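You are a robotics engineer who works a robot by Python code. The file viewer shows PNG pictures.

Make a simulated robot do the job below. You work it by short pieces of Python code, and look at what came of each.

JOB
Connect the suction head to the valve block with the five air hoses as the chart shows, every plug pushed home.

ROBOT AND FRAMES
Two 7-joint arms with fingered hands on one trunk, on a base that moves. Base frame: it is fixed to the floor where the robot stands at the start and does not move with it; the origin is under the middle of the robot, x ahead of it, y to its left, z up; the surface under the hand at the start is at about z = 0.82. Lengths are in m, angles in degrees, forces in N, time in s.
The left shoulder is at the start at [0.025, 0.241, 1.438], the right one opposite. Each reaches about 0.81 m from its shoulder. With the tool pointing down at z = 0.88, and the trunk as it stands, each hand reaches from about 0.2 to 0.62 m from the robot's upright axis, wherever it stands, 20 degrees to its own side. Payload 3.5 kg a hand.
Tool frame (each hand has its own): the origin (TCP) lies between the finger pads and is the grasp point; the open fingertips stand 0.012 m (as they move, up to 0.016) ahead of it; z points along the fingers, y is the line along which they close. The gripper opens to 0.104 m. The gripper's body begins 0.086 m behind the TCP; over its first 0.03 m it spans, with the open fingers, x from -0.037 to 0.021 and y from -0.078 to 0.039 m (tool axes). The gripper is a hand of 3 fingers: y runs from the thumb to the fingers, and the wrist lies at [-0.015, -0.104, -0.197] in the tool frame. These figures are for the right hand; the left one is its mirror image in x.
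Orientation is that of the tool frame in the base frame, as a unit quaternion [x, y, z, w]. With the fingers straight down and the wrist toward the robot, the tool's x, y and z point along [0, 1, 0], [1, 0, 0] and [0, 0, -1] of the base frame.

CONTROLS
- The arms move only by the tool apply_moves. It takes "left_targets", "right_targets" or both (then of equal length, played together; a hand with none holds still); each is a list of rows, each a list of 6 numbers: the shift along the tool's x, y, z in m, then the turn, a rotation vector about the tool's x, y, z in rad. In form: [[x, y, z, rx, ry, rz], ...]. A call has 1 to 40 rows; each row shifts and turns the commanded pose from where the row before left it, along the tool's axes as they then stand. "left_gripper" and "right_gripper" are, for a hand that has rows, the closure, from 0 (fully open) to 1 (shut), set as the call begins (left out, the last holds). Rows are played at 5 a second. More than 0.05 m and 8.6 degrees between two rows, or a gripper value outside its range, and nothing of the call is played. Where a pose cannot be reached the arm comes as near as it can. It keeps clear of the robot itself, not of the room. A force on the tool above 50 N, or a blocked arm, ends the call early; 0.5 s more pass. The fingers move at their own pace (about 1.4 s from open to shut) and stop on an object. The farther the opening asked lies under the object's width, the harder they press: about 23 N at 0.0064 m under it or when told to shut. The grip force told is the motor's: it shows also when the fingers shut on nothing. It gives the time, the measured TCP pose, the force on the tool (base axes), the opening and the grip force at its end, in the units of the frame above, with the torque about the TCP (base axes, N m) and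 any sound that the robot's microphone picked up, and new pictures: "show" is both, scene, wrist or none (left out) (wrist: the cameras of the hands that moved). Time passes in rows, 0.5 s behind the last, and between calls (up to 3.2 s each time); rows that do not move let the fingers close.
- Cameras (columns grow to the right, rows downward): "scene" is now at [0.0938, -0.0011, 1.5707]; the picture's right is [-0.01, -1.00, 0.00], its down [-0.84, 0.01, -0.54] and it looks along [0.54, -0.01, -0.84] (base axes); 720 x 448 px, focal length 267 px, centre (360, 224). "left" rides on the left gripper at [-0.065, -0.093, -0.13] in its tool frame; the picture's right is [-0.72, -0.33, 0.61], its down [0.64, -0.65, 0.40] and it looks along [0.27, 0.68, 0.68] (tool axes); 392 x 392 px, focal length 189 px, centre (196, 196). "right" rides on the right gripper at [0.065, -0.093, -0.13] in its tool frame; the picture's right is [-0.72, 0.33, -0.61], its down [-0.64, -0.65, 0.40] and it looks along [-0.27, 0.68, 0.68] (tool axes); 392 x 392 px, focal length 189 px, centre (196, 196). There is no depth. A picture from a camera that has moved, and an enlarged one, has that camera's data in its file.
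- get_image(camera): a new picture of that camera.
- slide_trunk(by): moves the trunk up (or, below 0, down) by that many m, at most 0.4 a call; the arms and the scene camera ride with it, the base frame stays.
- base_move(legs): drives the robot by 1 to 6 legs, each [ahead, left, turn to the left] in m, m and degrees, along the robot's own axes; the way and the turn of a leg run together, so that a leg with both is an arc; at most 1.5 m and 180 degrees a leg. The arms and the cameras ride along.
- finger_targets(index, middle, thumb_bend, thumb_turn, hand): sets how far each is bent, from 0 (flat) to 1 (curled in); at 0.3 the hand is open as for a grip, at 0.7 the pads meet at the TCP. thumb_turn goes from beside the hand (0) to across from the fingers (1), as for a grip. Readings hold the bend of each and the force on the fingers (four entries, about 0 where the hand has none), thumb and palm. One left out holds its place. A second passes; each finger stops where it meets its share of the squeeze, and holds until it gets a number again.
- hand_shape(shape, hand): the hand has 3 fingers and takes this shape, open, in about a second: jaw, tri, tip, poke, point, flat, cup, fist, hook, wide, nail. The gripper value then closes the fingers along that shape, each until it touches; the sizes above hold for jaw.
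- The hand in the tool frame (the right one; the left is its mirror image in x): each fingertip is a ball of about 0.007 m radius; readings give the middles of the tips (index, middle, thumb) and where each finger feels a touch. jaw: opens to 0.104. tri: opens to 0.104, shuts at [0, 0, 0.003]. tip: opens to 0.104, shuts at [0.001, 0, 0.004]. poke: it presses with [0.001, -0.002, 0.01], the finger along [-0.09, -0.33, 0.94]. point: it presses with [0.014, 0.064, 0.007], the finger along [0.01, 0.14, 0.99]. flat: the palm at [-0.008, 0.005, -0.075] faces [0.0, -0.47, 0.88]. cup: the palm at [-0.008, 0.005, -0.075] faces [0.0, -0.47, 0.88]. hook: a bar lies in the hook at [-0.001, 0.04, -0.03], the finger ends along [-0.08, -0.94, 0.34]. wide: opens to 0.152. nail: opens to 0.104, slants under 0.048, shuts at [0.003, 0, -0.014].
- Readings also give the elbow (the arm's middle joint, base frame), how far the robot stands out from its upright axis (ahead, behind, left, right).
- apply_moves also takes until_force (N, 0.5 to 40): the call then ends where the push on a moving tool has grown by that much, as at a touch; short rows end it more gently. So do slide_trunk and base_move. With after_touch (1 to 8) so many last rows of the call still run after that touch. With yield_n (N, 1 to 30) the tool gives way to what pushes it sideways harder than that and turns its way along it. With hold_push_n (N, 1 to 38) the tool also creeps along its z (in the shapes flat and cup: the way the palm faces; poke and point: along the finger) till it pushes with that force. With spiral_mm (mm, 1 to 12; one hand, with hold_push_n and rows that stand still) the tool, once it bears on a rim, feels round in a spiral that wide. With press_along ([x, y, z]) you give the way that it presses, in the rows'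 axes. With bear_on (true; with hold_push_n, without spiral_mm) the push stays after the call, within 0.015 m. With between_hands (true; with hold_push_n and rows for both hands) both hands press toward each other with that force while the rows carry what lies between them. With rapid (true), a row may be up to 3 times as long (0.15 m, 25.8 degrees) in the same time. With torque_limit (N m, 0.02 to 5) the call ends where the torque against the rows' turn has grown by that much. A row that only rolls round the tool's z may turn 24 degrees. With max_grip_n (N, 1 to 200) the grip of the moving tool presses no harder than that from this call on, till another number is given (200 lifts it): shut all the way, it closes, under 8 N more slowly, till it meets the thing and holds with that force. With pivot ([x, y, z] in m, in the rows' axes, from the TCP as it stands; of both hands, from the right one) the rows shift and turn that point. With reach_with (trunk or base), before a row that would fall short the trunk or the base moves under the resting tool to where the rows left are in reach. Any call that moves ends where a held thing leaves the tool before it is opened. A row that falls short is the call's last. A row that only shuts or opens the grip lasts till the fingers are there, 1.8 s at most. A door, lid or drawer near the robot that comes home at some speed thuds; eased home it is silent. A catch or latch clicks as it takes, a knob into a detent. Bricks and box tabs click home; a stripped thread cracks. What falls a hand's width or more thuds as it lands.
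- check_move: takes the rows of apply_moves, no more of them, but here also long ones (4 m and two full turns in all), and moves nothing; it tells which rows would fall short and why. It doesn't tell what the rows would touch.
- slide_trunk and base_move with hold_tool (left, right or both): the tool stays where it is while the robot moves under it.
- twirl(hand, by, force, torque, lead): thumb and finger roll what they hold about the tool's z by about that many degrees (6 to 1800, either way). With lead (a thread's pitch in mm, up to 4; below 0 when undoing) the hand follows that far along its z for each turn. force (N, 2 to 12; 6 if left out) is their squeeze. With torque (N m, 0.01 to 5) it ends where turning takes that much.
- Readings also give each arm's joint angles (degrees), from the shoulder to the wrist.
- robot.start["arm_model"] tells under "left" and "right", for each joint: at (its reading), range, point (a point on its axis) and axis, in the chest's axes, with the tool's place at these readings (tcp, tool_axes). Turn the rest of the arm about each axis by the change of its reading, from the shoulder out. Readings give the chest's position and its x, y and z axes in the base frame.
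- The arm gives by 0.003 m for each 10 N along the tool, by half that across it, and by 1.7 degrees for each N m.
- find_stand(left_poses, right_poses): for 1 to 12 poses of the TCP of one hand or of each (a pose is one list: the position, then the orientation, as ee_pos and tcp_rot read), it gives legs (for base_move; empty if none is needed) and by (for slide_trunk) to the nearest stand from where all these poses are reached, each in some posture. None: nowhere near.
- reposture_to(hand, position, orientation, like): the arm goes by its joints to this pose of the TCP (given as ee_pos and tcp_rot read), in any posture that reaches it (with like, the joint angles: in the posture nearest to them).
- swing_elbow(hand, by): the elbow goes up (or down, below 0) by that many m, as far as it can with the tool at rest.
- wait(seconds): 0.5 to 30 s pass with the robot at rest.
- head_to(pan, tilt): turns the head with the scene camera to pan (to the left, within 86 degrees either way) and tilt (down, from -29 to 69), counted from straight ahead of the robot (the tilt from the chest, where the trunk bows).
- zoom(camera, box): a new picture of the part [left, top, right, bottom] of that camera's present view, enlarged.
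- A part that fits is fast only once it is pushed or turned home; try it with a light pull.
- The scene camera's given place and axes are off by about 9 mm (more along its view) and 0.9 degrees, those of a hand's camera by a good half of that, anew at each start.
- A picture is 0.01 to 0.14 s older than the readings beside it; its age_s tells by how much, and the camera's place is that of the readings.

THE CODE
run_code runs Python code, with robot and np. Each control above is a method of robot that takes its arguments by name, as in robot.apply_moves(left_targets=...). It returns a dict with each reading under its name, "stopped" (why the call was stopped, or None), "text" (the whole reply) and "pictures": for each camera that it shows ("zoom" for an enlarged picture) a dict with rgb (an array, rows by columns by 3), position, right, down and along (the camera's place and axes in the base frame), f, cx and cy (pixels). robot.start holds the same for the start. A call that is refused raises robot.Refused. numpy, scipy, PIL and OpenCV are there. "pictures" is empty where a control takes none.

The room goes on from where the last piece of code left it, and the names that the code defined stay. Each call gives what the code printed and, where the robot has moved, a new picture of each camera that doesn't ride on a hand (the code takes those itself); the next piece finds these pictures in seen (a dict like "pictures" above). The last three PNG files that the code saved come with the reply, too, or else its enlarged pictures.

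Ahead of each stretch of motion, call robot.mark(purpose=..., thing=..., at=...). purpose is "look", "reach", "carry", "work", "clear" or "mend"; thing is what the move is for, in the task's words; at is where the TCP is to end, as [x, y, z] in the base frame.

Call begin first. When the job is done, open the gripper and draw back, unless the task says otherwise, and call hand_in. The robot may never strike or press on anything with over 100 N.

Request:
begin()

```text
The code runs in /workdir/runs/start0.
time: 0.0
left_ee_pos: [0.3223, 0.4338, 1.1175]
left_tcp_rot: [0.707, 0.707, 0.0, 0.0]
left_wrist_force: [-0.7, -0.2, 0.0]
left_moment: [0.02, -0.01, 0.0]
left_width: 0.1037
left_grasp_force: 0.0
left_shape: jaw
left_bend: [0.3, 0.3, 0.3, 0.97]
left_finger forces: [0.1, 0.1, 0.0, 0.1, 0.0, 0.0]
left_fingertips: [[-0.0065, 0.058, 0.0028], [0.0109, 0.0599, 0.0033], [0.0002, -0.0585, 0.0022]]
left_joint angles: [-15.7, 28.7, 35.0, 127.3, 44.2, -85.5, -6.3]
left_elbow: [-0.0268, 0.3987, 1.1836]
right_ee_pos: [0.4156, -0.2248, 1.2427]
right_tcp_rot: [0.707, 0.707, 0.0, 0.0]
right_wrist_force: [-0.5, -0.3, -0.4]
right_moment: [-0.01, 0.0, 0.02]
right_width: 0.1036
right_grasp_force: 0.1
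right_shape: jaw
right_bend: [0.3, 0.3, 0.3, 0.97]
right_finger forces: [0.0, 0.0, 0.0, 0.0, 0.0, 0.0]
right_fingertips: [[0.0056, 0.0582, 0.0032], [-0.0106, 0.0596, 0.0046], [0.0002, -0.0589, 0.0017]]
right_joint angles: [34.1, 30.4, -18.2, 132.7, 30.4, -115.0, 36.6]
right_elbow: [0.1933, -0.3856, 1.2304]
trunk travel left (down, up): [-0.533, 0.221]
robot x, y, heading: [-0.0013, -0.0011, -0.0]
stands out: [0.492, 0.24, 0.493, 0.455]
chest position: [0.0054, -0.0001, 1.4395]
chest axes: [[0.9999, 0.0, -0.0151], [0.0, 1.0, 0.0], [0.0151, 0.0, 0.9999]]
head pan, tilt: [-0.8, 57.1]
at 0 s; pictures: scene
```

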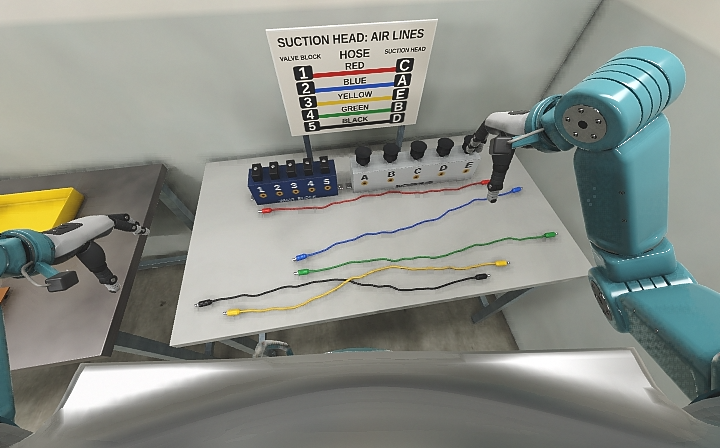

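```python
from PIL import Image
print(robot.start.keys())
p=robot.start['pictures']['scene']
print({k:v for k,v in p.items() if k!='rgb'})
r=robot.zoom(camera='scene',box=[250,10,450,140]); Image.fromarray(r['pictures']['zoom']['rgb']).save('a.png')
print({k:v for k,v in r['pictures']['zoom'].items() if k!='rgb'}, r['pictures']['zoom']['rgb'].shape)
r=robot.zoom(camera='scene',box=[235,140,365,225]); Image.fromarray(r['pictures']['zoom']['rgb']).save('b.png')
r=robot.zoom(camera='scene',box=[345,125,535,215]); Image.fromarray(r['pictures']['zoom']['rgb']).save('c.png')
print(robot.start['arm_model'])
```

```text
dict_keys(['stopped', 'text', 'time', 'left_ee_pos', 'left_tcp_rot', 'left_wrist_force', 'left_moment', 'left_width', 'left_grasp_force', 'left_shape', 'left_bend', 'left_finger forces', 'left_fingertips', 'left_joint angles', 'left_elbow', 'right_ee_pos', 'right_tcp_rot', 'right_wrist_force', 'right_moment', 'right_width', 'right_grasp_force', 'right_shape', 'right_bend', 'right_finger forces', 'right_fingertips', 'right_joint angles', 'right_elbow', 'trunk travel left (down, up)', 'robot x, y, heading', 'stands out', 'chest position', 'chest axes', 'head pan, tilt', 'pictures', 'arm_model'])
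{'position': array([ 9.3800e-02, -1.1000e-03,  1.5707e+00]), 'right': array([-0.0136, -0.9999,  0.    ]), 'down': array([-0.8399,  0.0114, -0.5427]), 'along': array([ 0.5426, -0.0074, -0.8399]), 'f': 266.6, 'cx': 360.0, 'cy': 224.0, 'age_s': 0.04}
{'position': array([ 9.3800e-02, -1.1000e-03,  1.5707e+00]), 'right': array([-0.0136, -0.9999,  0.    ]), 'down': array([-0.8399,  0.0114, -0.5427]), 'along': array([ 0.5426, -0.0074, -0.8399]), 'f': 918.6, 'cx': 394.5, 'cy': 737.5, 'age_s': 0.04} (448, 720, 3)
{'left': {'at': [-15.71, 28.66, 35.01, 127.28, 44.19, -85.48, -6.34], 'range': [[-66.0, 170.0], [-23.0, 147.0], [-147.0, 147.0], [2.0, 144.0], [-164.0, 164.0], [-115.0, 115.0], [-172.0, 172.0]], 'point': [[0.02, 0.1735, 0.0], [0.02, 0.2405, 0.0], [-0.0015, 0.2839, -0.0764], [-0.0269, 0.3996, -0.2535], [0.0567, 0.4292, -0.2235], [0.214, 0.45, -0.1201], [0.2477, 0.45, -0.1635]], 'axis': [[0.0, -1.0, 0.0], [0.9627, 0.0, -0.2707], [0.2376, -0.4796, 0.8447], [0.446, -0.7187, -0.5335], [-0.8305, -0.1101, -0.546], [0.0872, -0.9939, 0.0679], [-0.6139, 0.0001, 0.7894]], 'slides': [False, False, False, False, False, False, False], 'tcp': [0.3214, 0.4349, -0.3157], 'tool_axes': [[0.0, 1.0, -0.0001], [0.9999, 0.0, 0.0152], [0.0152, -0.0001, -0.9999]]}, 'right': {'at': [34.05, 30.35, -18.22, 132.72, 30.35, -114.95, 36.64], 'range': [[-66.0, 170.0], [-23.0, 147.0], [-147.0, 147.0], [2.0, 144.0], [-164.0, 164.0], [-115.0, 115.0], [-172.0, 172.0]], 'point': [[0.02, -0.1735, 0.0], [0.02, -0.2405, 0.0], [0.0637, -0.2862, -0.0647], [0.1909, -0.3852, -0.2041], [0.2462, -0.3424, -0.1419], [0.306, -0.24, 0.0057], [0.3397, -0.24, -0.0378]], 'axis': [[0.0, -1.0, 0.0], [-0.8285, 0.0, -0.56], [0.4832, -0.5053, -0.7149], [-0.0098, -0.8197, 0.5728], [0.3154, 0.541, 0.7796], [0.4711, -0.8025, 0.3663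], [0.6138, 0.0, -0.7895]], 'slides': [False, False, False, False, False, False, False], 'tcp': [0.4134, -0.2249, -0.19], 'tool_axes': [[0.0, 1.0, 0.0], [0.9999, -0.0001, 0.0151], [0.0151, 0.0, -0.9999]]}}
at 0 s; pictures: a.png, b.png, c.png
```

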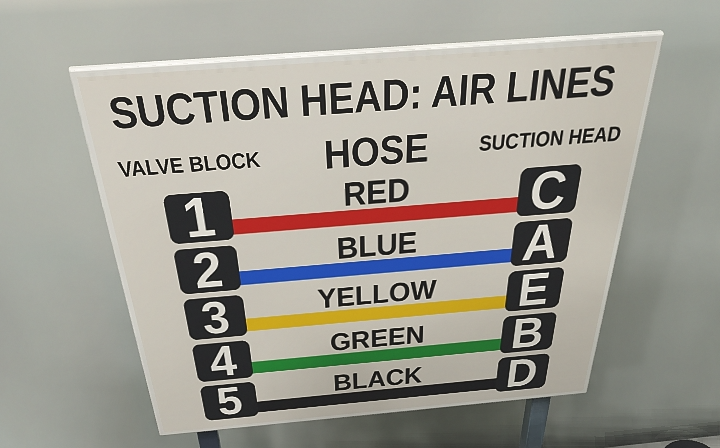

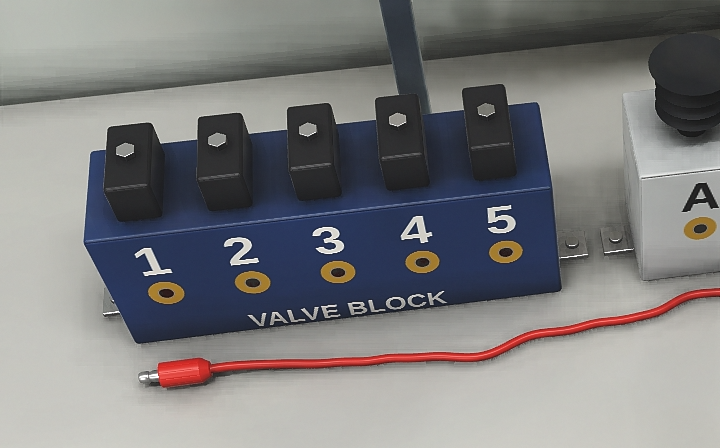

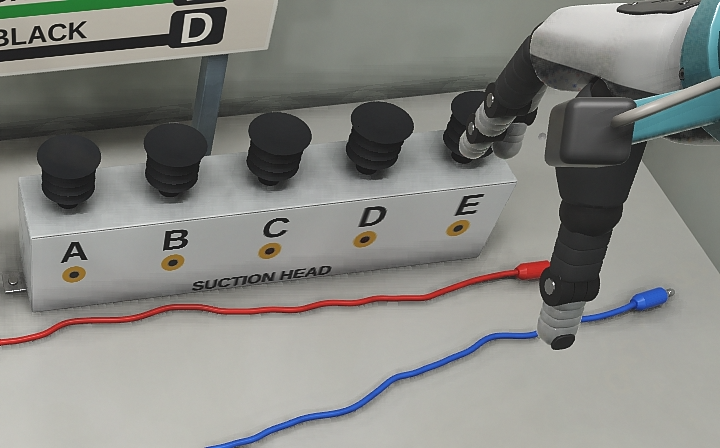

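```python
def Z(box,name,cam='scene'):
    r=robot.zoom(camera=cam,box=box); p=r['pictures']['zoom']; Image.fromarray(p['rgb']).save(name); return p
def G(cam,name=None,scale=1):
    r=robot.get_image(camera=cam); p=r['pictures'][cam]
    if name:
        im=Image.fromarray(p['rgb']); 
        if scale!=1: im=im.resize((im.width*scale,im.height*scale),Image.LANCZOS)
        im.save(name)
    return p
zl=Z([185,240,325,327],'a.png')
zr=Z([455,205,575,290],'b.png')
gr=G('right','c.png',2)
print({k:v for k,v in gr.items() if k!='rgb'})
```

```text
{'position': array([ 0.3217, -0.1594,  1.3722]), 'right': array([ 0.3273, -0.7188,  0.6134]), 'down': array([-0.6529, -0.6413, -0.4031]), 'along': array([ 0.6832, -0.2685, -0.6792]), 'f': 188.7, 'cx': 196.0, 'cy': 196.0, 'age_s': 0.019}
at 0 s; pictures: a.png, b.png, c.png
```

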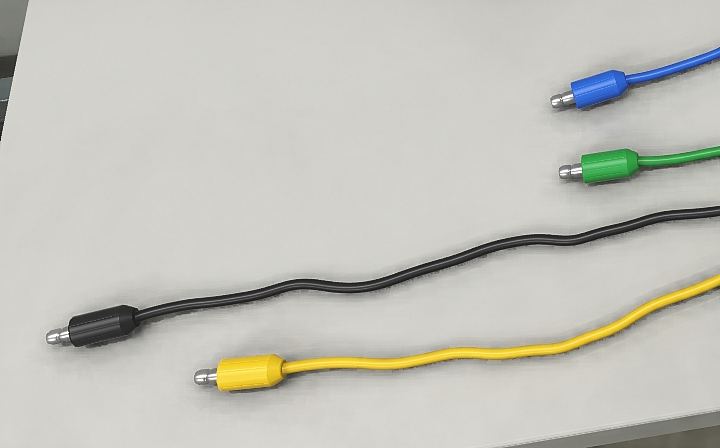

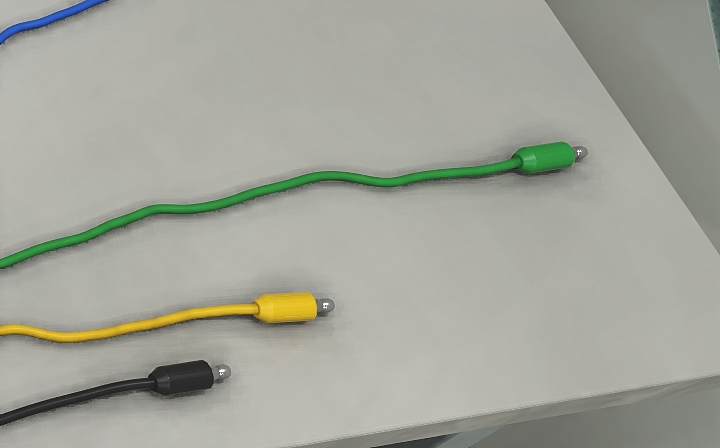

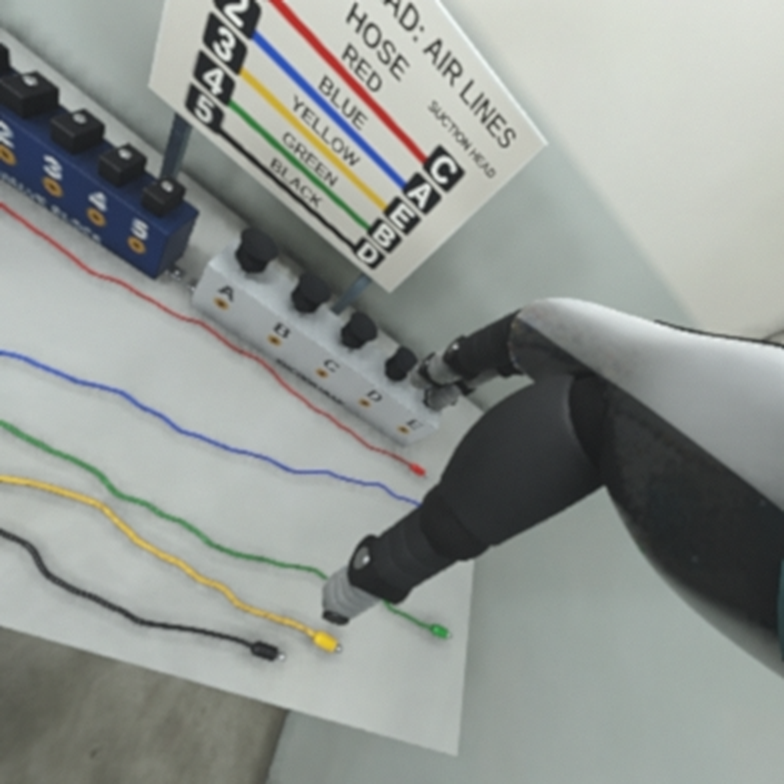

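```python
gl=G('left','a.png',2)
print({k:v for k,v in gl.items() if k!='rgb'})
z1=Z([0,40,130,170],'b.png','right')
z2=Z([95,110,235,250],'c.png','right')
def ray(p,u,v):
    d=p['along']+p['right']*(u-p['cx'])/p['f']+p['down']*(v-p['cy'])/p['f']
    return np.array(p['position']),d/np.linalg.norm(d)
def onz(p,u,v,z):
    o,d=ray(p,u,v); return o+d*(z-o[2])/d[2]
def proj(p,X):
    d=np.array(X)-p['position']; w=d@p['along']
    return np.array([p['cx']+p['f']*(d@p['right'])/w,p['cy']+p['f']*(d@p['down'])/w])
def tri(obs):
    A=np.zeros((3,3));b=np.zeros(3)
    R=[ray(*o) for o in obs]
    for o,d in R:
        M=np.eye(3)-np.outer(d,d);A+=M;b+=M@o
    X=np.linalg.solve(A,b)
    return X,[float(np.linalg.norm(np.cross(X-o,d))) for o,d in R]
np.set_printoptions(precision=4,suppress=True,linewidth=150)
sc=robot.start['pictures']['scene']
for n,(u,v) in dict(redL=(267,210),redR=(485,182),blueL=(301,257),blueR=(517,189),greenL=(303,272),greenR=(551,235),yelL=(233,313),yelR=(502,263),blkL=(205,303),blkR=(481,276),t1=(171,346),t2=(207,161),t3=(591,273)).items():
    print(n,onz(sc,u,v,0.828))
```

```text
{'position': array([0.23  , 0.3708, 1.2478]), 'right': array([-0.3246, -0.7198, -0.6136]), 'down': array([-0.6531,  0.6398, -0.4051]), 'along': array([ 0.6842,  0.2692, -0.6778]), 'f': 188.7, 'cx': 196.0, 'cy': 196.0, 'age_s': 0.034}
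redL [0.6352 0.3108 0.828 ]
redR [ 0.752  -0.4717  0.828 ]
blueL [0.4554 0.1752 0.828 ]
blueR [ 0.7169 -0.5787  0.828 ]
greenL [0.4061 0.164  0.828 ]
greenR [ 0.5229 -0.6241  0.828 ]
yelL [0.2892 0.3427 0.828 ]
yelR [ 0.4271 -0.436   0.828 ]
blkL [0.3177 0.4274 0.828 ]
blkR [ 0.3864 -0.3615  0.828 ]
t1 [0.2084 0.4812 0.828 ]
t2 [0.8753 0.5872 0.828 ]
t3 [ 0.3913 -0.6901  0.828 ]
at 0 s; pictures: a.png, b.png, c.png
```

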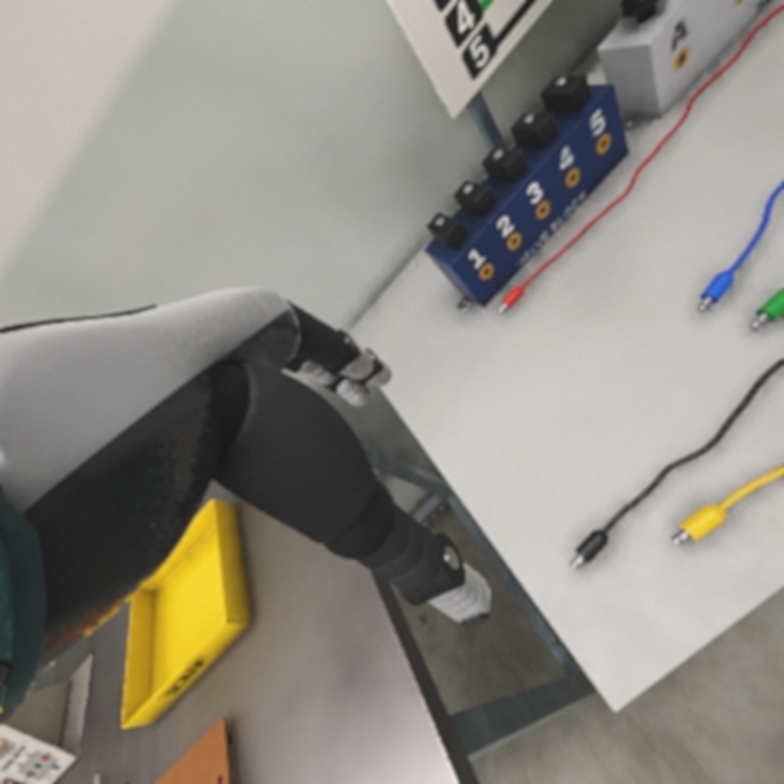

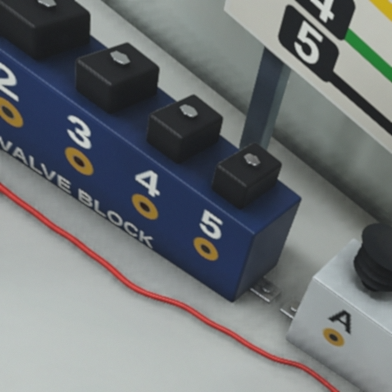

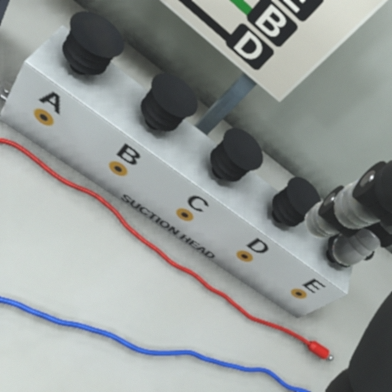

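```python
import cv2
def ZZ(cam,u,v,half=None):
    if cam=='scene':
        W,H=720,448; hw,hh=(60,37.33) if half is None else (half,half*448/720)
    else:
        W,H=392,392; hw=hh=32.7 if half is None else half
    u=min(max(u,hw),W-hw); v=min(max(v,hh),H-hh)
    box=[int(round(u-hw)),int(round(v-hh)),int(round(u+hw)),int(round(v+hh))]
    return robot.zoom(camera=cam,box=box)['pictures']['zoom']
def ring(p,near,rad=40):
    hsv=cv2.cvtColor(p['rgb'],cv2.COLOR_RGB2HSV)
    m=((hsv[...,0]>=12)&(hsv[...,0]<=28)&(hsv[...,1]>110)&(hsv[...,2]>70)).astype(np.uint8)
    cs,_=cv2.findContours(m,cv2.RETR_EXTERNAL,cv2.CHAIN_APPROX_NONE)
    best=None
    for c in cs:
        if len(c)<15: continue
        h=cv2.convexHull(c); M=cv2.moments(h)
        if M['m00']<30: continue
        cc=np.array([M['m10']/M['m00'],M['m01']/M['m00']])+0.5
        d=np.linalg.norm(cc-near)
        if d<rad and (best is None or d<best[0]): best=(d,cc,cv2.fitEllipse(c))
    return best
def sub(p,q,u,v): # pixel of p -> pixel of q (same camera place)
    o,d=ray(p,u,v); return proj(q,o+d)
pix=dict(scene={'1':(263,194),'2':(279,192),'3':(295,190),'4':(311,188),'5':(327,186),'A':(364,183),'B':(390,180),'C':(416,177),'D':(442,173),'E':(467,170)},
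 left={'1':(243,135),'2':(257,120),'3':(271,105),'4':(286,89),'5':(302,72),'A':(340,29)},
 right={'2':(3,78),'3':(26,93),'4':(48,108),'5':(68,122),'A':(111,151),'B':(137,170),'C':(161,186),'D':(182,201),'E':(202,215)})
base=dict(scene=sc,left=gl,right=gr)
obs={}
for cam in pix:
    for k,(u,v) in pix[cam].items():
        z=ZZ(cam,u,v); near=sub(base[cam],z,u,v); b=ring(z,near)
        if b is None: print('no',cam,k); continue
        obs.setdefault(k,{})[cam]=sub(z,base[cam],*b[1])
        print(cam,k,obs[k][cam],np.round(b[2][1],1),z['f'])
for k in obs:
    print(k,tri([(base[c],*obs[k][c]) for c in obs[k]]) if len(obs[k])>1 else None)
```

```text
scene 1 [263.2312 195.5524] [23.  39.7] 1599.4
scene 2 [279.6319 193.5885] [22.7 39. ] 1599.4
scene 3 [295.8277 191.6194] [23.2 37.5] 1599.4
scene 4 [311.8377 189.6705] [23.1 37.1] 1599.4
scene 5 [327.6607 187.7627] [23.3 36.2] 1599.4
scene A [364.5616 183.3063] [23.5 36.2] 1599.4
scene B [390.6087 180.153 ] [22.8 36.3] 1599.4
scene C [416.1949 177.0705] [21.7 36.4] 1599.4
scene D [441.315 174.016] [20.8 37.6] 1599.4
scene E [465.8889 171.0666] [19.6 38.1] 1599.4
left 1 [243.2916 135.8287] [32.8 47.8] 1120.6
left 2 [257.1534 120.6669] [32.6 50.6] 1120.6
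left 3 [271.5148 105.0149] [32.5 53.6] 1120.6
left 4 [286.3867  88.7665] [32.1 57.2] 1120.6
left 5 [301.8443  71.9077] [31.7 61. ] 1120.6
left A [340.9325  29.2367] [29.8 71.1] 1120.6
right 2 [ 3.3986 77.6722] [28.  61.6] 1120.6
right 3 [26.2541 93.4234] [28.9 68. ] 1120.6
right 4 [ 48.0629 108.5221] [28.3 61.4] 1120.6
right 5 [ 68.2796 122.5194] [27.6 55.9] 1120.6
right A [110.6598 151.8268] [24.7 45.2] 1120.6
right B [137.2234 170.2406] [22.9 40. ] 1120.6
right C [160.9923 186.6731] [21.3 36. ] 1120.6
right D [182.3967 201.4878] [19.2 34. ] 1120.6
right E [201.7091 214.8612] [17.1 32.1] 1120.6
1 (array([0.6547, 0.3108, 0.881 ]), [0.000838793594722915, 0.0008387935947228326])
2 (array([0.6785, 0.2574, 0.8681]), [0.007270551055396205, 0.003848205837702744, 0.006224456442133807])
3 (array([0.685 , 0.2034, 0.8692]), [0.006840865266461897, 0.003813848833627013, 0.006103418109299495])
4 (array([0.6926, 0.1492, 0.869 ]), [0.007096506780386558, 0.003825556525505756, 0.0061524438347234246])
5 (array([0.7002, 0.0949, 0.8688]), [0.00749215138929652, 0.003861608391612844, 0.00633122474366754])
A (array([ 0.7181, -0.0337,  0.8688]), [0.008428164298645645, 0.003836173375743614, 0.006938841527347428])
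B (array([ 0.7953, -0.1291,  0.7958]), [0.00029893299373792964, 0.00029893299373808923])
C (array([ 0.8414, -0.241 ,  0.7601]), [0.0009801467371176285, 0.0009801467371175153])
D (array([ 0.915 , -0.3749,  0.6956]), [0.003241771412437445, 0.003241771412437468])
E (array([ 0.9866, -0.5259,  0.6362]), [0.007796759579036349, 0.007796759579036523])
at 0 s; pictures: 033_zoom.png, 034_zoom.png, 035_zoom.png
```

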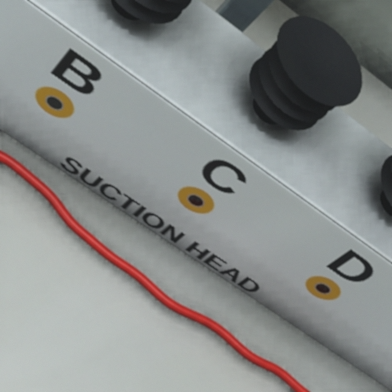

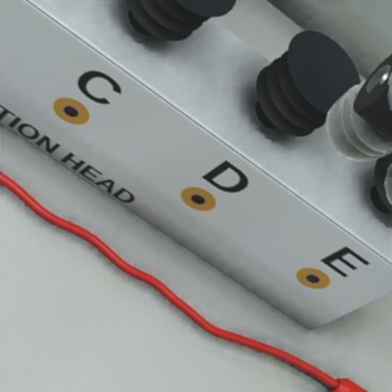

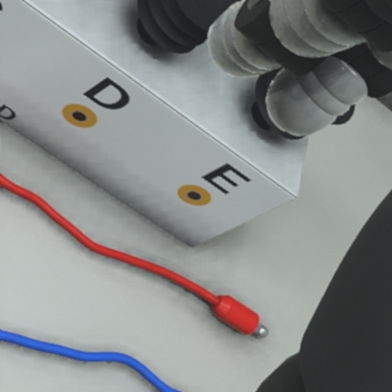

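```python
_=Z([0,195,170,300],'a.png')
_=Z([240,250,400,370],'b.png')
_=Z([450,95,580,215],'c.png')
```

```text
at 0 s; pictures: a.png, b.png, c.png
```

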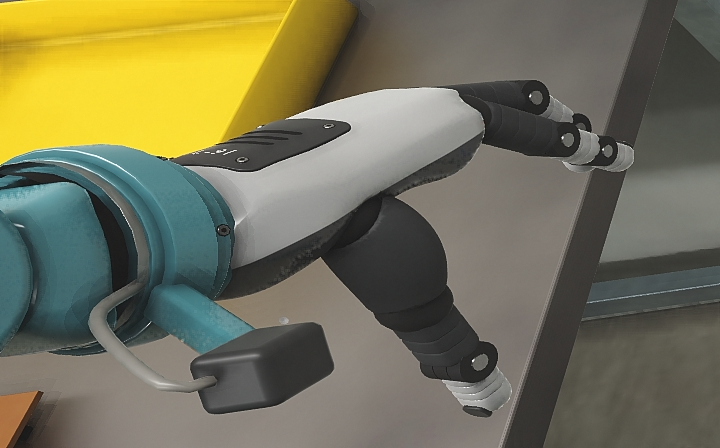

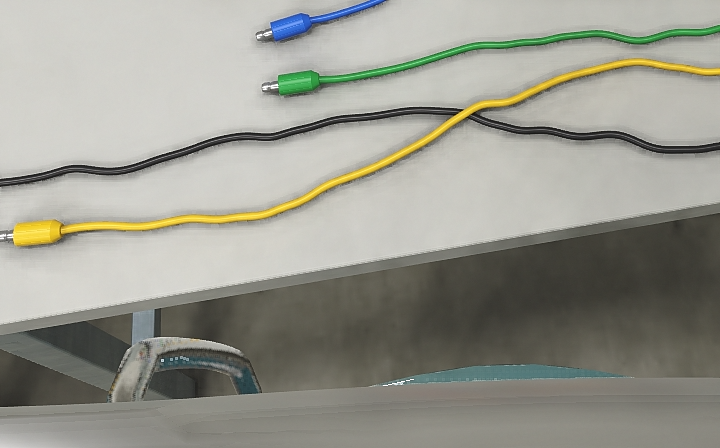

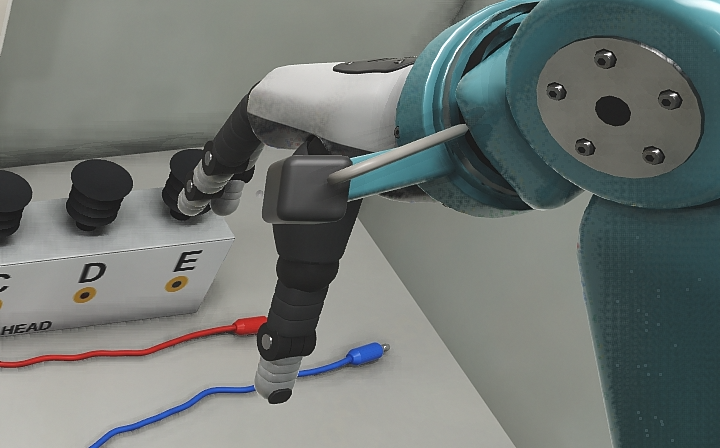

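```python
from scipy.spatial.transform import Rotation as Rot
from scipy.optimize import least_squares
from PIL import ImageDraw
def colmask(rgb,col):
    hsv=cv2.cvtColor(rgb,cv2.COLOR_RGB2HSV); H,S,V=[hsv[...,i].astype(int) for i in range(3)]
    if col=='red': m=((H<8)|(H>170))&(S>120)&(V>60)
    elif col=='blue': m=(H>100)&(H<122)&(S>130)&(V>75)
    elif col=='green': m=(H>50)&(H<85)&(S>100)&(V>45)
    elif col=='yellow': m=(H>17)&(H<33)&(S>130)&(V>100)
    else: m=(V<85)&(S<90)
    return m.astype(np.uint8)
def barrel(p,col,near,k):
    m=colmask(p['rgb'],col); m=cv2.morphologyEx(m,cv2.MORPH_CLOSE,np.ones((5,5),np.uint8))
    m=cv2.morphologyEx(m,cv2.MORPH_OPEN,cv2.getStructuringElement(cv2.MORPH_ELLIPSE,(k,k)))
    n,lab,st,cen=cv2.connectedComponentsWithStats(m)
    if n<2: return None
    i=1+np.argmin(np.linalg.norm(cen[1:]-near,axis=1))
    return cen[i]+0.5,(lab==i)
ppix=dict(scene=dict(redL=(267,210),redR=(485,182),blueL=(301,257),blueR=(517,189),greenL=(303,272),greenR=(551,235),yellowL=(233,313),yellowR=(502,263),blackL=(205,303),blackR=(481,276)),
 left=dict(redL=(256,148),blueL=(358,143),greenL=(386,155),yellowL=(351,261),blackL=(296,273)),
 right=dict(redR=(209,235),greenR=(220,315),yellowR=(163,320),blackR=(132,326)))
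tiles=[];zs={}
for cam in ppix:
    for k,(u,v) in ppix[cam].items():
        z=ZZ(cam,u,v); near=sub(base[cam],z,u,v); zs[cam,k]=z
        b=barrel(z,k[:-1],near,15 if cam=='scene' else 17)
        c=b[0]; obs.setdefault(k,{})[cam]=sub(z,base[cam],*c)
        im=Image.fromarray(z['rgb']).crop((int(c[0])-70,int(c[1])-70,int(c[0])+70,int(c[1])+70)).resize((280,280),Image.LANCZOS)
        d=ImageDraw.Draw(im); d.ellipse((138,138,142,142),fill='white'); d.text((2,2),cam+k+str(c.astype(int)),fill='black'); tiles.append(im)
def sheet(tiles,n,name):
    w,h=tiles[0].size; S=Image.new('RGB',(w*n,h*((len(tiles)+n-1)//n)))
    for i,t in enumerate(tiles): S.paste(t,((i%n)*w,(i//n)*h))
    S.save(name)
sheet(tiles,5,'a.png')
for k in obs:
    if len(k)>1 and len(obs[k])>1: print(k,tri([(base[c],*obs[k][c]) for c in obs[k]]))
```

```text
redL (array([0.6207, 0.3046, 0.843 ]), [0.000923310428504349, 0.000923310428504344])
redR (array([ 0.7019, -0.4472,  0.8877]), [0.011873687367378177, 0.01187368736737811])
blueL (array([0.4402, 0.1655, 0.8621]), [0.0014511501746090152, 0.0014511501746091128])
greenL (array([0.4044, 0.1615, 0.8307]), [0.00019651104665180684, 0.00019651104665173233])
greenR (array([ 0.4937, -0.5812,  0.8873]), [0.008062676474845962, 0.008062676474845933])
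yellowL (array([0.2859, 0.3277, 0.8556]), [0.002161084491979835, 0.002161084491979826])
yellowR (array([ 0.4199, -0.433 ,  0.8421]), [0.008144362330274418, 0.008144362330274312])
blackL (array([0.3093, 0.398 , 0.8699]), [0.004484603640919003, 0.004484603640918958])
blackR (array([ 0.3777, -0.3474,  0.8331]), [0.004383157802442952, 0.004383157802442984])
at 0 s; pictures: a.png
```

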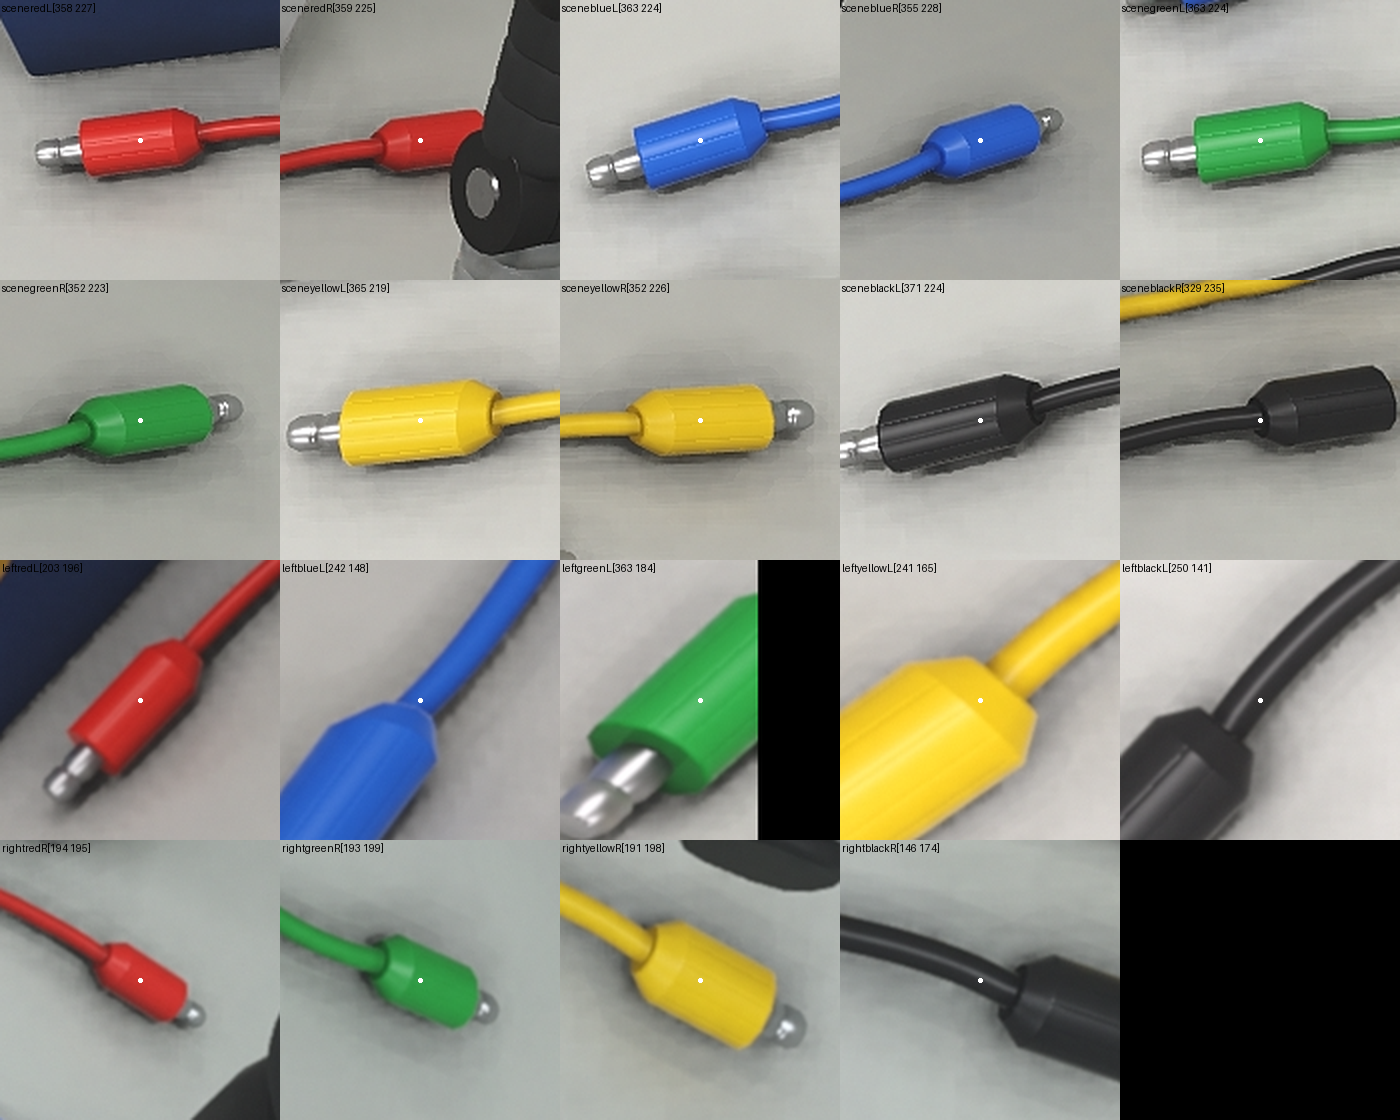

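```python
from scipy.spatial import ConvexHull
def corr(p,c):
    # c: 3 shift (camera axes), 3 rotvec (camera axes)
    R=np.c_[p['right'],p['down'],p['along']]; U,_,Vt=np.linalg.svd(R); R=U@Vt
    R2=R@Rot.from_rotvec(c[3:6]).as_matrix()
    q=dict(p); q['position']=np.array(p['position'])+R@c[:3]; q['right'],q['down'],q['along']=R2.T
    return q
def projN(p,X):
    d=np.atleast_2d(X)-p['position']; w=d@p['along']
    return np.c_[p['cx']+p['f']*(d@p['right'])/w,p['cy']+p['f']*(d@p['down'])/w]
TH=np.linspace(0,2*np.pi,36,endpoint=False)
def circ(C,a,r):
    e1=np.cross(a,[0,0,1.]); e1/=np.linalg.norm(e1); e2=np.cross(a,e1)
    return C+r*(np.outer(np.cos(TH),e1)+np.outer(np.sin(TH),e2))
def hull(p,F,a,D):
    R,Lc,L,Rb=D
    P=projN(p,np.vstack([circ(F,a,R),circ(F-a*Lc,a,R),circ(F-a*L,a,Rb)]))
    return P,ConvexHull(P)
def sdist(p,F,a,D,pts):
    P,h=hull(p,F,a,D); return (pts@h.equations[:,:2].T+h.equations[:,2]).max(1)
def edgepts(z,col,X,n=60):
    near=proj(z,X); dep=(X-z['position'])@z['along']; k=int(0.0095*z['f']/dep)|1
    m0=colmask(z['rgb'],col); m0=cv2.morphologyEx(m0,cv2.MORPH_CLOSE,np.ones((3,3),np.uint8))
    c,m=barrel(z,col,near,k)
    m=(cv2.dilate(m.astype(np.uint8),np.ones((5,5),np.uint8))>0)&(m0>0)
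    cs,_=cv2.findContours(m.astype(np.uint8),cv2.RETR_EXTERNAL,cv2.CHAIN_APPROX_NONE); c=max(cs,key=len)[:,0,:]
    ok=(c[:,0]>1)&(c[:,1]>1)&(c[:,0]<z['rgb'].shape[1]-2)&(c[:,1]<z['rgb'].shape[0]-2); c=c[ok]
    return c[np.linspace(0,len(c)-1,n).astype(int)]+0.5
names=list(ppix['scene'])
X0={k:onz(sc,*ppix['scene'][k],0.829) for k in names}
E={}
for (cam,k),z in zs.items():
    if (cam,k)==('scene','redR'): continue
    X=onz(base[cam],*ppix[cam][k],0.829)
    E[cam,k]=edgepts(z,k[:-1],X)
cams=['scene','left','right']
def ports_from(q):
    x,y,z,yaw,s1,gap,s2,off=q
    d=np.array([np.cos(yaw),np.sin(yaw),0]); t=np.array([np.sin(yaw),-np.cos(yaw),0]); P0=np.array([x,y,z])
    P={str(i+1):P0+t*s1*i for i in range(5)}
    P.update({c:P0+t*(4*s1+gap+s2*i)+d*off for i,c in enumerate('ABCDE')})
    return P,d,t
def unpack(x):
    C={c:x[6*i:6*i+6] for i,c in enumerate(cams)}
    return C,x[18:26],x[26:30],x[30],x[31:].reshape(-1,3)
def res(x):
    C,q,D,zp,pl=unpack(x); r=[]
    r+=list(C['scene']/[.005,.005,.008,.009,.009,.009])
    for c in ['left','right']: r+=list(C[c]/[.003,.003,.0045,.005,.005,.005])
    r.append((zp-D[0]-0.82)/0.005)
    P,d,t=ports_from(q)
    for k in P:
        for c in obs[k]: r+=list((proj(corr(base[c],C[c]),P[k])-obs[k][c])/0.12)
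    for (c,k),pts in E.items():
        i=names.index(k); F=np.array([pl[i,0],pl[i,1],zp]); a=np.array([np.cos(pl[i,2]),np.sin(pl[i,2]),0])
        r+=list((sdist(corr(zs[c,k],C[c]),F,a,D,pts)+0.5)/2.5)
    return np.array(r)
x0=np.r_[np.zeros(18),0.665,0.31,0.87,0.148,0.055,0.13,0.09,0,0.009,0.027,0.034,0.005,0.829]
for k in names:
    s=1 if k[-1]=='L' else -1
    x0=np.r_[x0,X0[k][0],X0[k][1]+s*0.015,s*np.pi/2+0.15]
sol=least_squares(res,x0,loss='soft_l1',x_scale=0.01,max_nfev=40)
C,q,D,zp,pl=unpack(sol.x)
print(C,q,np.degrees(q[3]),D,zp); 
for k,p_ in zip(names,pl): print(k,p_[:2],np.degrees(p_[2]))
r=res(sol.x); print(np.sqrt(np.mean(r[19:61]**2)),np.sqrt(np.mean(r[61:]**2)),r[:61])
print(ports_from(q)[0])
cov=np.linalg.inv(sol.jac.T@sol.jac); print(np.sqrt(np.diag(cov))[:31])
```

```text
{'scene': array([ 0.0044, -0.0083, -0.0113, -0.0076,  0.0073,  0.0083]), 'left': array([-0.0002,  0.0004, -0.0003,  0.0032, -0.005 ,  0.0006]), 'right': array([-0.0027,  0.0007,  0.0021,  0.0001, -0.002 , -0.0028])} [0.6728 0.3093 0.8681 0.1331 0.0549 0.1307 0.094  0.0003] 7.625649254542166 [0.008  0.0249 0.0352 0.0023] 0.8291712353704052
redL [0.6347 0.3183] 98.00717916940772
redR [ 0.7502 -0.5073] -82.01606173936734
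blueL [0.452  0.1809] 108.79985156633553
blueR [ 0.7135 -0.6067] -71.48026806769852
greenL [0.4048 0.1691] 97.29107083489407
greenR [ 0.5194 -0.6528] -81.67273254566092
yellowL [0.2916 0.3536] 94.52141898454286
yellowR [ 0.4215 -0.4614] -88.07265519624706
blackL [0.3163 0.4376] 104.05393094643692
blackR [ 0.381  -0.3887] -82.41723412883722
0.8930468499771543 1.5977642907518765 [ 0.8736 -1.6624 -1.4152 -0.8422  0.8076  0.9237 -0.0754  0.1424 -0.0589  0.6458 -1.0095  0.111  -0.8891  0.2221  0.4661  0.0118 -0.3973 -0.5544
  0.2304  0.946  -0.4631  0.3202 -0.077   0.0529 -0.4207  0.1114  0.5039 -1.9727 -2.1203 -0.5199 -0.1681  0.0135  0.5062  2.8113  1.8425 -0.9092
  0.0808  0.1789  0.552   1.4969  0.9787 -1.0865  0.1484  0.2418  0.4724  0.2555  0.1547 -0.5815 -0.2915  1.2231 -1.2556  0.2894 -0.2237 -0.5092
 -0.112  -0.4215 -0.811  -0.2462 -0.0842 -0.6273 -0.6726]
{'1': array([0.6728, 0.3093, 0.8681]), '2': array([0.6801, 0.2549, 0.8681]), '3': array([0.6874, 0.2005, 0.8681]), '4': array([0.6946, 0.146 , 0.8681]), '5': array([0.7019, 0.0916, 0.8681]), 'A': array([ 0.7196, -0.0378,  0.8681]), 'B': array([ 0.732 , -0.131 ,  0.8681]), 'C': array([ 0.7445, -0.2242,  0.8681]), 'D': array([ 0.757 , -0.3173,  0.8681]), 'E': array([ 0.7695, -0.4105,  0.8681])}
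[0.0033 0.003  0.0043 0.0031 0.0032 0.0031 0.0026 0.0026 0.0031 0.0034 0.0034 0.0028 0.0038 0.0025 0.0031 0.0036 0.0034 0.0029 0.0049 0.003  0.0037
 0.004  0.0004 0.0011 0.0008 0.0005 0.0001 0.0004 0.0005 0.0003 0.0038]
at 0 s; pictures: none, as the robot has not moved
```

```python
P,dIn,tRow=ports_from(q)
def onplane(p,u,v,P0,n):
    o,d=ray(p,u,v); return o+d*((P0-o)@n)/(d@n)
zb=corr(robot.zoom(camera='scene',box=[235,140,365,225])['pictures']['zoom'],C['scene'])
zc=corr(robot.zoom(camera='scene',box=[345,125,535,215])['pictures']['zoom'],C['scene'])
print('valve face',[onplane(zb,*uv,P['1'],dIn) for uv in [(85,241),(550,187),(137,342),(561,290)]])
print('head face',[onplane(zc,*uv,P['A'],dIn) for uv in [(31,237),(515,181),(37,309),(477,258)]])
zt=onplane(zb,85,241,P['1'],dIn)[2]
print('valve foot setback',(onz(zb,140,219,zt)-P['1'])@dIn,' top',onplane(zb,130,188,onz(zb,140,219,zt),dIn),'back',(onz(zb,92,152,zt)-P['1'])@dIn)
print('cup foot',(onz(zc,271,180,zt)-P['A'])@dIn, onplane(zc,279,134,onz(zc,271,180,zt),dIn),onplane(zc,311,131,onz(zc,271,180,zt),dIn))
scc=corr(sc,C['scene'])
print('table',[onz(scc,*uv,0.821) for uv in [(171,346),(207,161),(591,273)]])
# arm model
AM=robot.start['arm_model']
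def fk(h,qd,full=False):
    m=AM[h]; R=np.eye(3); t=np.zeros(3); pts=[]
    for i in range(7):
        pt=np.array(m['point'][i]); ax=np.array(m['axis'][i]); ax=ax/np.linalg.norm(ax)
        pts.append(R@pt+t)
        Ri=Rot.from_rotvec(ax*np.radians(qd[i]-m['at'][i])).as_matrix()
        t=t+R@(pt-Ri@pt); R=R@Ri
    T=np.array(m['tool_axes']).T
    out=(R@np.array(m['tcp'])+t, R@T)
    return out+(np.array(pts),) if full else out
print(fk('left',AM['left']['at'],True))
def toolR(h,a,tilt=0,roll=0):
    # a: horizontal direction of the nipple; tilt: hand leans back toward the hose; roll about the plug axis
    s=1 if h=='left' else -1
    x=s*np.array(a,float); x/=np.linalg.norm(x); z=np.array([0,0,-1.]); z-=x*(z@x); z/=np.linalg.norm(z); y=np.cross(z,x)
    R=np.c_[x,y,z]
    R=R@Rot.from_rotvec([np.radians(roll),0,0]).as_matrix()
    return R@Rot.from_rotvec([0,s*np.radians(tilt),0]).as_matrix()
print(toolR('left',dIn,15),toolR('right',dIn,15))
def pose7(p,R): return list(map(float,p))+list(map(float,Rot.from_matrix(R).as_quat()))
PL={k:(np.array([p_[0],p_[1],zp]),np.array([np.cos(p_[2]),np.sin(p_[2]),0])) for k,p_ in zip(names,pl)}
Lp=[pose7(PL[k][0]-0.02*PL[k][1]+[0,0,0.005],toolR('left',PL[k][1],15)) for k in names if k[-1]=='L']+[pose7(P[k]-0.015*dIn,toolR('left',dIn,15)) for k in '12345']
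Rp=[pose7(PL[k][0]-0.02*PL[k][1]+[0,0,0.005],toolR('right',PL[k][1],15)) for k in names if k[-1]=='R']+[pose7(P[k]-0.015*dIn,toolR('right',dIn,15)) for k in 'ABCDE']
print(robot.find_stand(left_poses=Lp,right_poses=Rp))
```

```text
valve face [array([0.6685, 0.3413, 0.9247]), array([0.7064, 0.0579, 0.9245]), array([0.6683, 0.3427, 0.8214]), array([0.7064, 0.0579, 0.8213])]
head face [array([0.7144, 0.001 , 0.9244]), array([ 0.774 , -0.4445,  0.9239]), array([ 0.7149, -0.0028,  0.824 ]), array([ 0.7743, -0.4466,  0.8193])]
valve foot setback 0.012860869607804748  top [0.6859 0.3082 0.9521] back 0.0752831077630188
cup foot 0.03527815657693123 [ 0.7792 -0.2172  0.9791] [ 0.783  -0.246   0.9785]
table [array([0.2118, 0.487 , 0.821 ]), array([0.8916, 0.5841, 0.821 ]), array([ 0.3865, -0.7172,  0.821 ])]
(array([ 0.3214,  0.4349, -0.3157]), array([[ 0.    ,  0.9999,  0.0152],
       [ 1.    ,  0.    , -0.0001],
       [-0.0001,  0.0152, -0.9999]]), array([[ 0.02  ,  0.1735,  0.    ],
       [ 0.02  ,  0.2405,  0.    ],
       [-0.0015,  0.2839, -0.0764],
       [-0.0269,  0.3996, -0.2535],
       [ 0.0567,  0.4292, -0.2235],
       [ 0.214 ,  0.45  , -0.1201],
       [ 0.2477,  0.45  , -0.1635]]))
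[[ 0.9574  0.1327  0.2565]
 [ 0.1282 -0.9912  0.0343]
 [ 0.2588  0.     -0.9659]] [[-0.9574 -0.1327  0.2565]
 [-0.1282  0.9912  0.0343]
 [-0.2588  0.     -0.9659]]
{'stopped': None, 'text': 'legs: None\nby: None', 'legs': None, 'by': None, 'pictures': {}}
at 0 s; pictures: scene, 058_zoom.png, 059_zoom.png
```

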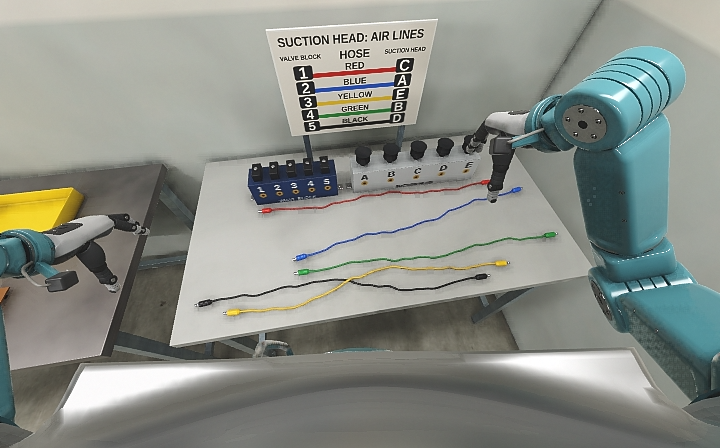

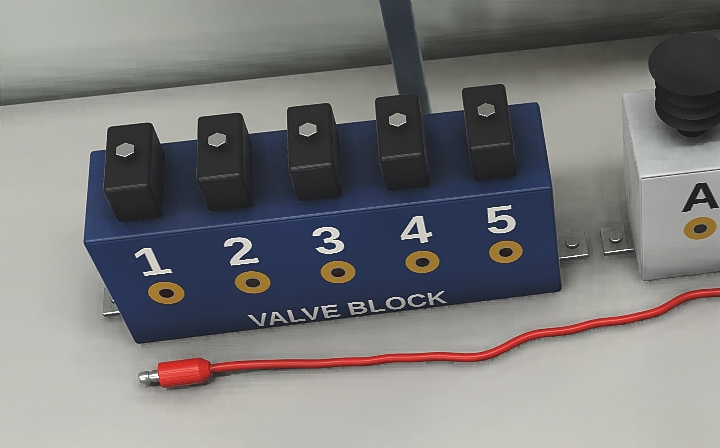

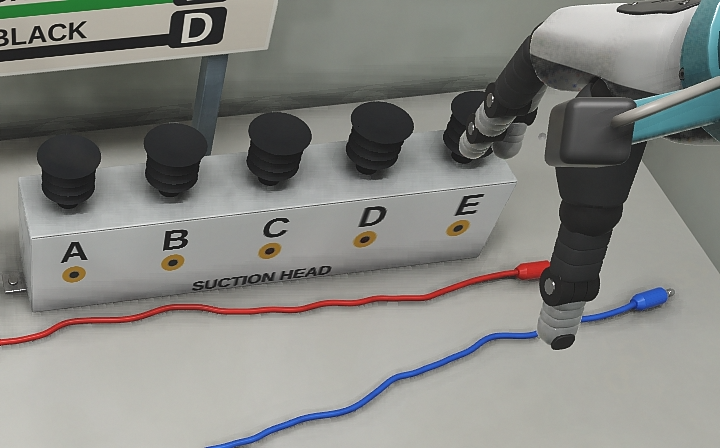

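```python
def jac(h,qd):
    m=AM[h]; R=np.eye(3); t=np.zeros(3); pts=[];axs=[]
    for i in range(7):
        pt=np.array(m['point'][i]); ax=np.array(m['axis'][i]); ax=ax/np.linalg.norm(ax)
        pts.append(R@pt+t); axs.append(R@ax)
        th=np.radians(qd[i]-m['at'][i]); K=np.array([[0,-ax[2],ax[1]],[ax[2],0,-ax[0]],[-ax[1],ax[0],0]])
        Ri=np.eye(3)+np.sin(th)*K+(1-np.cos(th))*K@K
        t=t+R@(pt-Ri@pt); R=R@Ri
    p=R@np.array(m['tcp'])+t; RR=R@np.array(m['tool_axes']).T
    J=np.array([np.r_[np.cross(a,p-o),a] for a,o in zip(axs,pts)]).T
    return p,RR,J,np.array(pts)
def ik(h,p,R,q0=None,it=80):
    rg=np.array(AM[h]['range']); lo,hi=rg[:,0]+3,rg[:,1]-3; mid=rg.mean(1)
    qd=np.array(q0 if q0 is not None else AM[h]['at'],float)
    for k in range(it):
        pp,RR,J,pts=jac(h,qd); e=np.r_[p-pp,0.3*Rot.from_matrix(R@RR.T).as_rotvec()]; J[3:]*=0.3
        if np.linalg.norm(e)<2e-4: break
        free=np.ones(7,bool)
        for _ in range(2):
            Jf=J*free; dq=np.degrees(Jf.T@np.linalg.solve(Jf@Jf.T+1e-4*np.eye(6),e))
            dq*=min(1,15/np.abs(dq).max()); bad=((qd+dq<lo)|(qd+dq>hi))&free&((qd<=lo+1e-6)|(qd>=hi-1e-6))
            if not bad.any(): break
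            free&=~bad
        qd=np.clip(qd+dq,lo,hi)
    return qd,np.linalg.norm(e),pts
HOSE=dict(red=('1','C'),blue=('2','A'),green=('4','B'),yellow=('3','E'),black=('5','D'))
def keyposes(c):
    out=[]
    for h,s,pt in (('left','L',HOSE[c][0]),('right','R',HOSE[c][1])):
        F,a=PL[c+s]
        out.append((h,c+s,F-0.02*a+[0,0,0.005],toolR(h,a,15,25 if c=='red' else 0)))
        out.append((h,pt,P[pt]-0.018*dIn,toolR(h,dIn,15)))
    return out
for c in HOSE:
    kp=keyposes(c)
    r=robot.find_stand(left_poses=[pose7(p,R) for h,n,p,R in kp if h=='left'],right_poses=[pose7(p,R) for h,n,p,R in kp if h=='right'])
    print(c,r['legs'],r['by'])
def test(bx,by,yaw,cz,pitch=0,cols=HOSE):
    Rc=Rot.from_euler('ZY',[yaw,pitch],degrees=True).as_matrix(); pc=np.array([bx,by,cz]); out={}
    for c in cols:
        for h,n,p,R in keyposes(c):
            qd,e,pts=ik(h,Rc.T@(p-pc),Rc.T@R,q0=[20,30,0,90,0,-40,0])
            out[n]=(round(e*1000),int(qd[3]))
    return out
for st in [(0,-0.1,7.6,1.44),(0,-0.1,7.6,1.25),(0.08,-0.1,7.6,1.25),(0.12,-0.1,7.6,1.25),(0.12,-0.1,7.6,1.35),(0.16,-0.1,7.6,1.3)]:
    print(st,test(*st))
```

```text
red [[0.15, 0.0, 0.0], [0.0, 0.0, 15.0]] -0.3
blue [[0.15, -0.075, 0.0], [0.0, 0.0, 15.0]] -0.3
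green [[0.15, -0.075, 0.0]] -0.2
yellow [[0.15, -0.075, 0.0], [0.0, 0.0, 15.0]] -0.2
black [[0.15, 0.0, 0.0], [0.0, 0.0, 15.0]] -0.2
(0, -0.1, 7.6, 1.44) {'redL': (162, 5), '1': (201, 20), 'redR': (195, 5), 'C': (194, 20), 'blueL': (0, 40), '2': (196, 20), 'blueR': (139, 17), 'A': (215, 22), 'greenL': (0, 63), '4': (198, 5), 'greenR': (33, 18), 'B': (201, 5), 'yellowL': (0, 79), '3': (179, 9), 'yellowR': (0, 75), 'E': (223, 5), 'blackL': (0, 63), '5': (206, 5), 'blackR': (0, 85), 'D': (202, 20)}
(0, -0.1, 7.6, 1.25) {'redL': (89, 8), '1': (114, 5), 'redR': (124, 5), 'C': (100, 5), 'blueL': (0, 91), '2': (104, 5), 'blueR': (80, 5), 'A': (108, 7), 'greenL': (0, 107), '4': (94, 21), 'greenR': (0, 72), 'B': (98, 20), 'yellowL': (0, 121), '3': (98, 5), 'yellowR': (0, 117), 'E': (134, 9), 'blackL': (0, 106), '5': (100, 20), 'blackR': (0, 126), 'D': (114, 5)}
(0.08, -0.1, 7.6, 1.25) {'redL': (23, 20), '1': (45, 20), 'redR': (55, 7), 'C': (22, 6), 'blueL': (0, 110), '2': (31, 20), 'blueR': (0, 32), 'A': (30, 20), 'greenL': (0, 122), '4': (17, 5), 'greenR': (0, 90), 'B': (18, 5), 'yellowL': (0, 130), '3': (22, 5), 'yellowR': (0, 130), 'E': (68, 21), 'blackL': (0, 117), '5': (18, 5), 'blackR': (0, 138), 'D': (39, 20)}
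(0.12, -0.1, 7.6, 1.25) {'redL': (0, 35), '1': (12, 5), 'redR': (20, 20), 'C': (0, 39), 'blueL': (0, 118), '2': (0, 26), 'blueR': (0, 55), 'A': (0, 32), 'greenL': (0, 129), '4': (0, 42), 'greenR': (0, 97), 'B': (0, 42), 'yellowL': (0, 134), '3': (0, 38), 'yellowR': (0, 135), 'E': (35, 5), 'blackL': (0, 121), '5': (0, 43), 'blackR': (6, 141), 'D': (1, 11)}
(0.12, -0.1, 7.6, 1.35) {'redL': (27, 20), '1': (52, 5), 'redR': (58, 5), 'C': (26, 20), 'blueL': (0, 99), '2': (32, 25), 'blueR': (8, 15), 'A': (40, 20), 'greenL': (0, 109), '4': (22, 21), 'greenR': (0, 78), 'B': (24, 5), 'yellowL': (0, 114), '3': (28, 20), 'yellowR': (0, 115), 'E': (74, 5), 'blackL': (0, 103), '5': (24, 5), 'blackR': (0, 121), 'D': (44, 5)}
(0.16, -0.1, 7.6, 1.3) {'redL': (0, 47), '1': (0, 24), 'redR': (2, 11), 'C': (0, 51), 'blueL': (0, 116), '2': (0, 41), 'blueR': (0, 58), 'A': (0, 45), 'greenL': (0, 125), '4': (0, 53), 'greenR': (0, 95), 'B': (0, 53), 'yellowL': (0, 126), '3': (0, 49), 'yellowR': (0, 129), 'E': (17, 9), 'blackL': (0, 116), '5': (0, 53), 'blackR': (0, 134), 'D': (0, 39)}
at 0 s; pictures: scene
```

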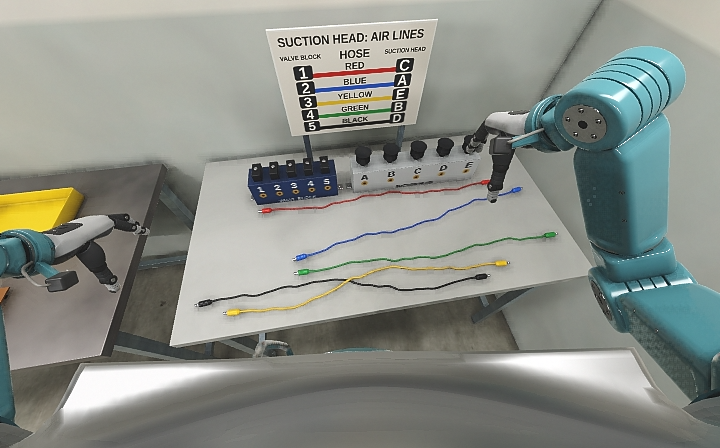

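```python
for x in [0.75,0.8,0.85,0.9,1.0,1.1]:
    r=robot.find_stand(left_poses=[pose7([x,0.2,0.9],toolR('left',dIn,15))],right_poses=[pose7([x+0.05,-0.2,0.9],toolR('right',dIn,15))]); print(x,r['legs'],r['by'])
_=Z([240,310,400,410],'a.png')
_=Z([440,250,680,400],'b.png')
_=Z([60,230,300,380],'c.png')
```

```text
0.75 [[0.15, 0.0, 0.0]] -0.3
0.8 None None
0.85 None None
0.9 None None
1.0 None None
1.1 None None
at 0 s; pictures: scene, a.png, b.png, c.png
```

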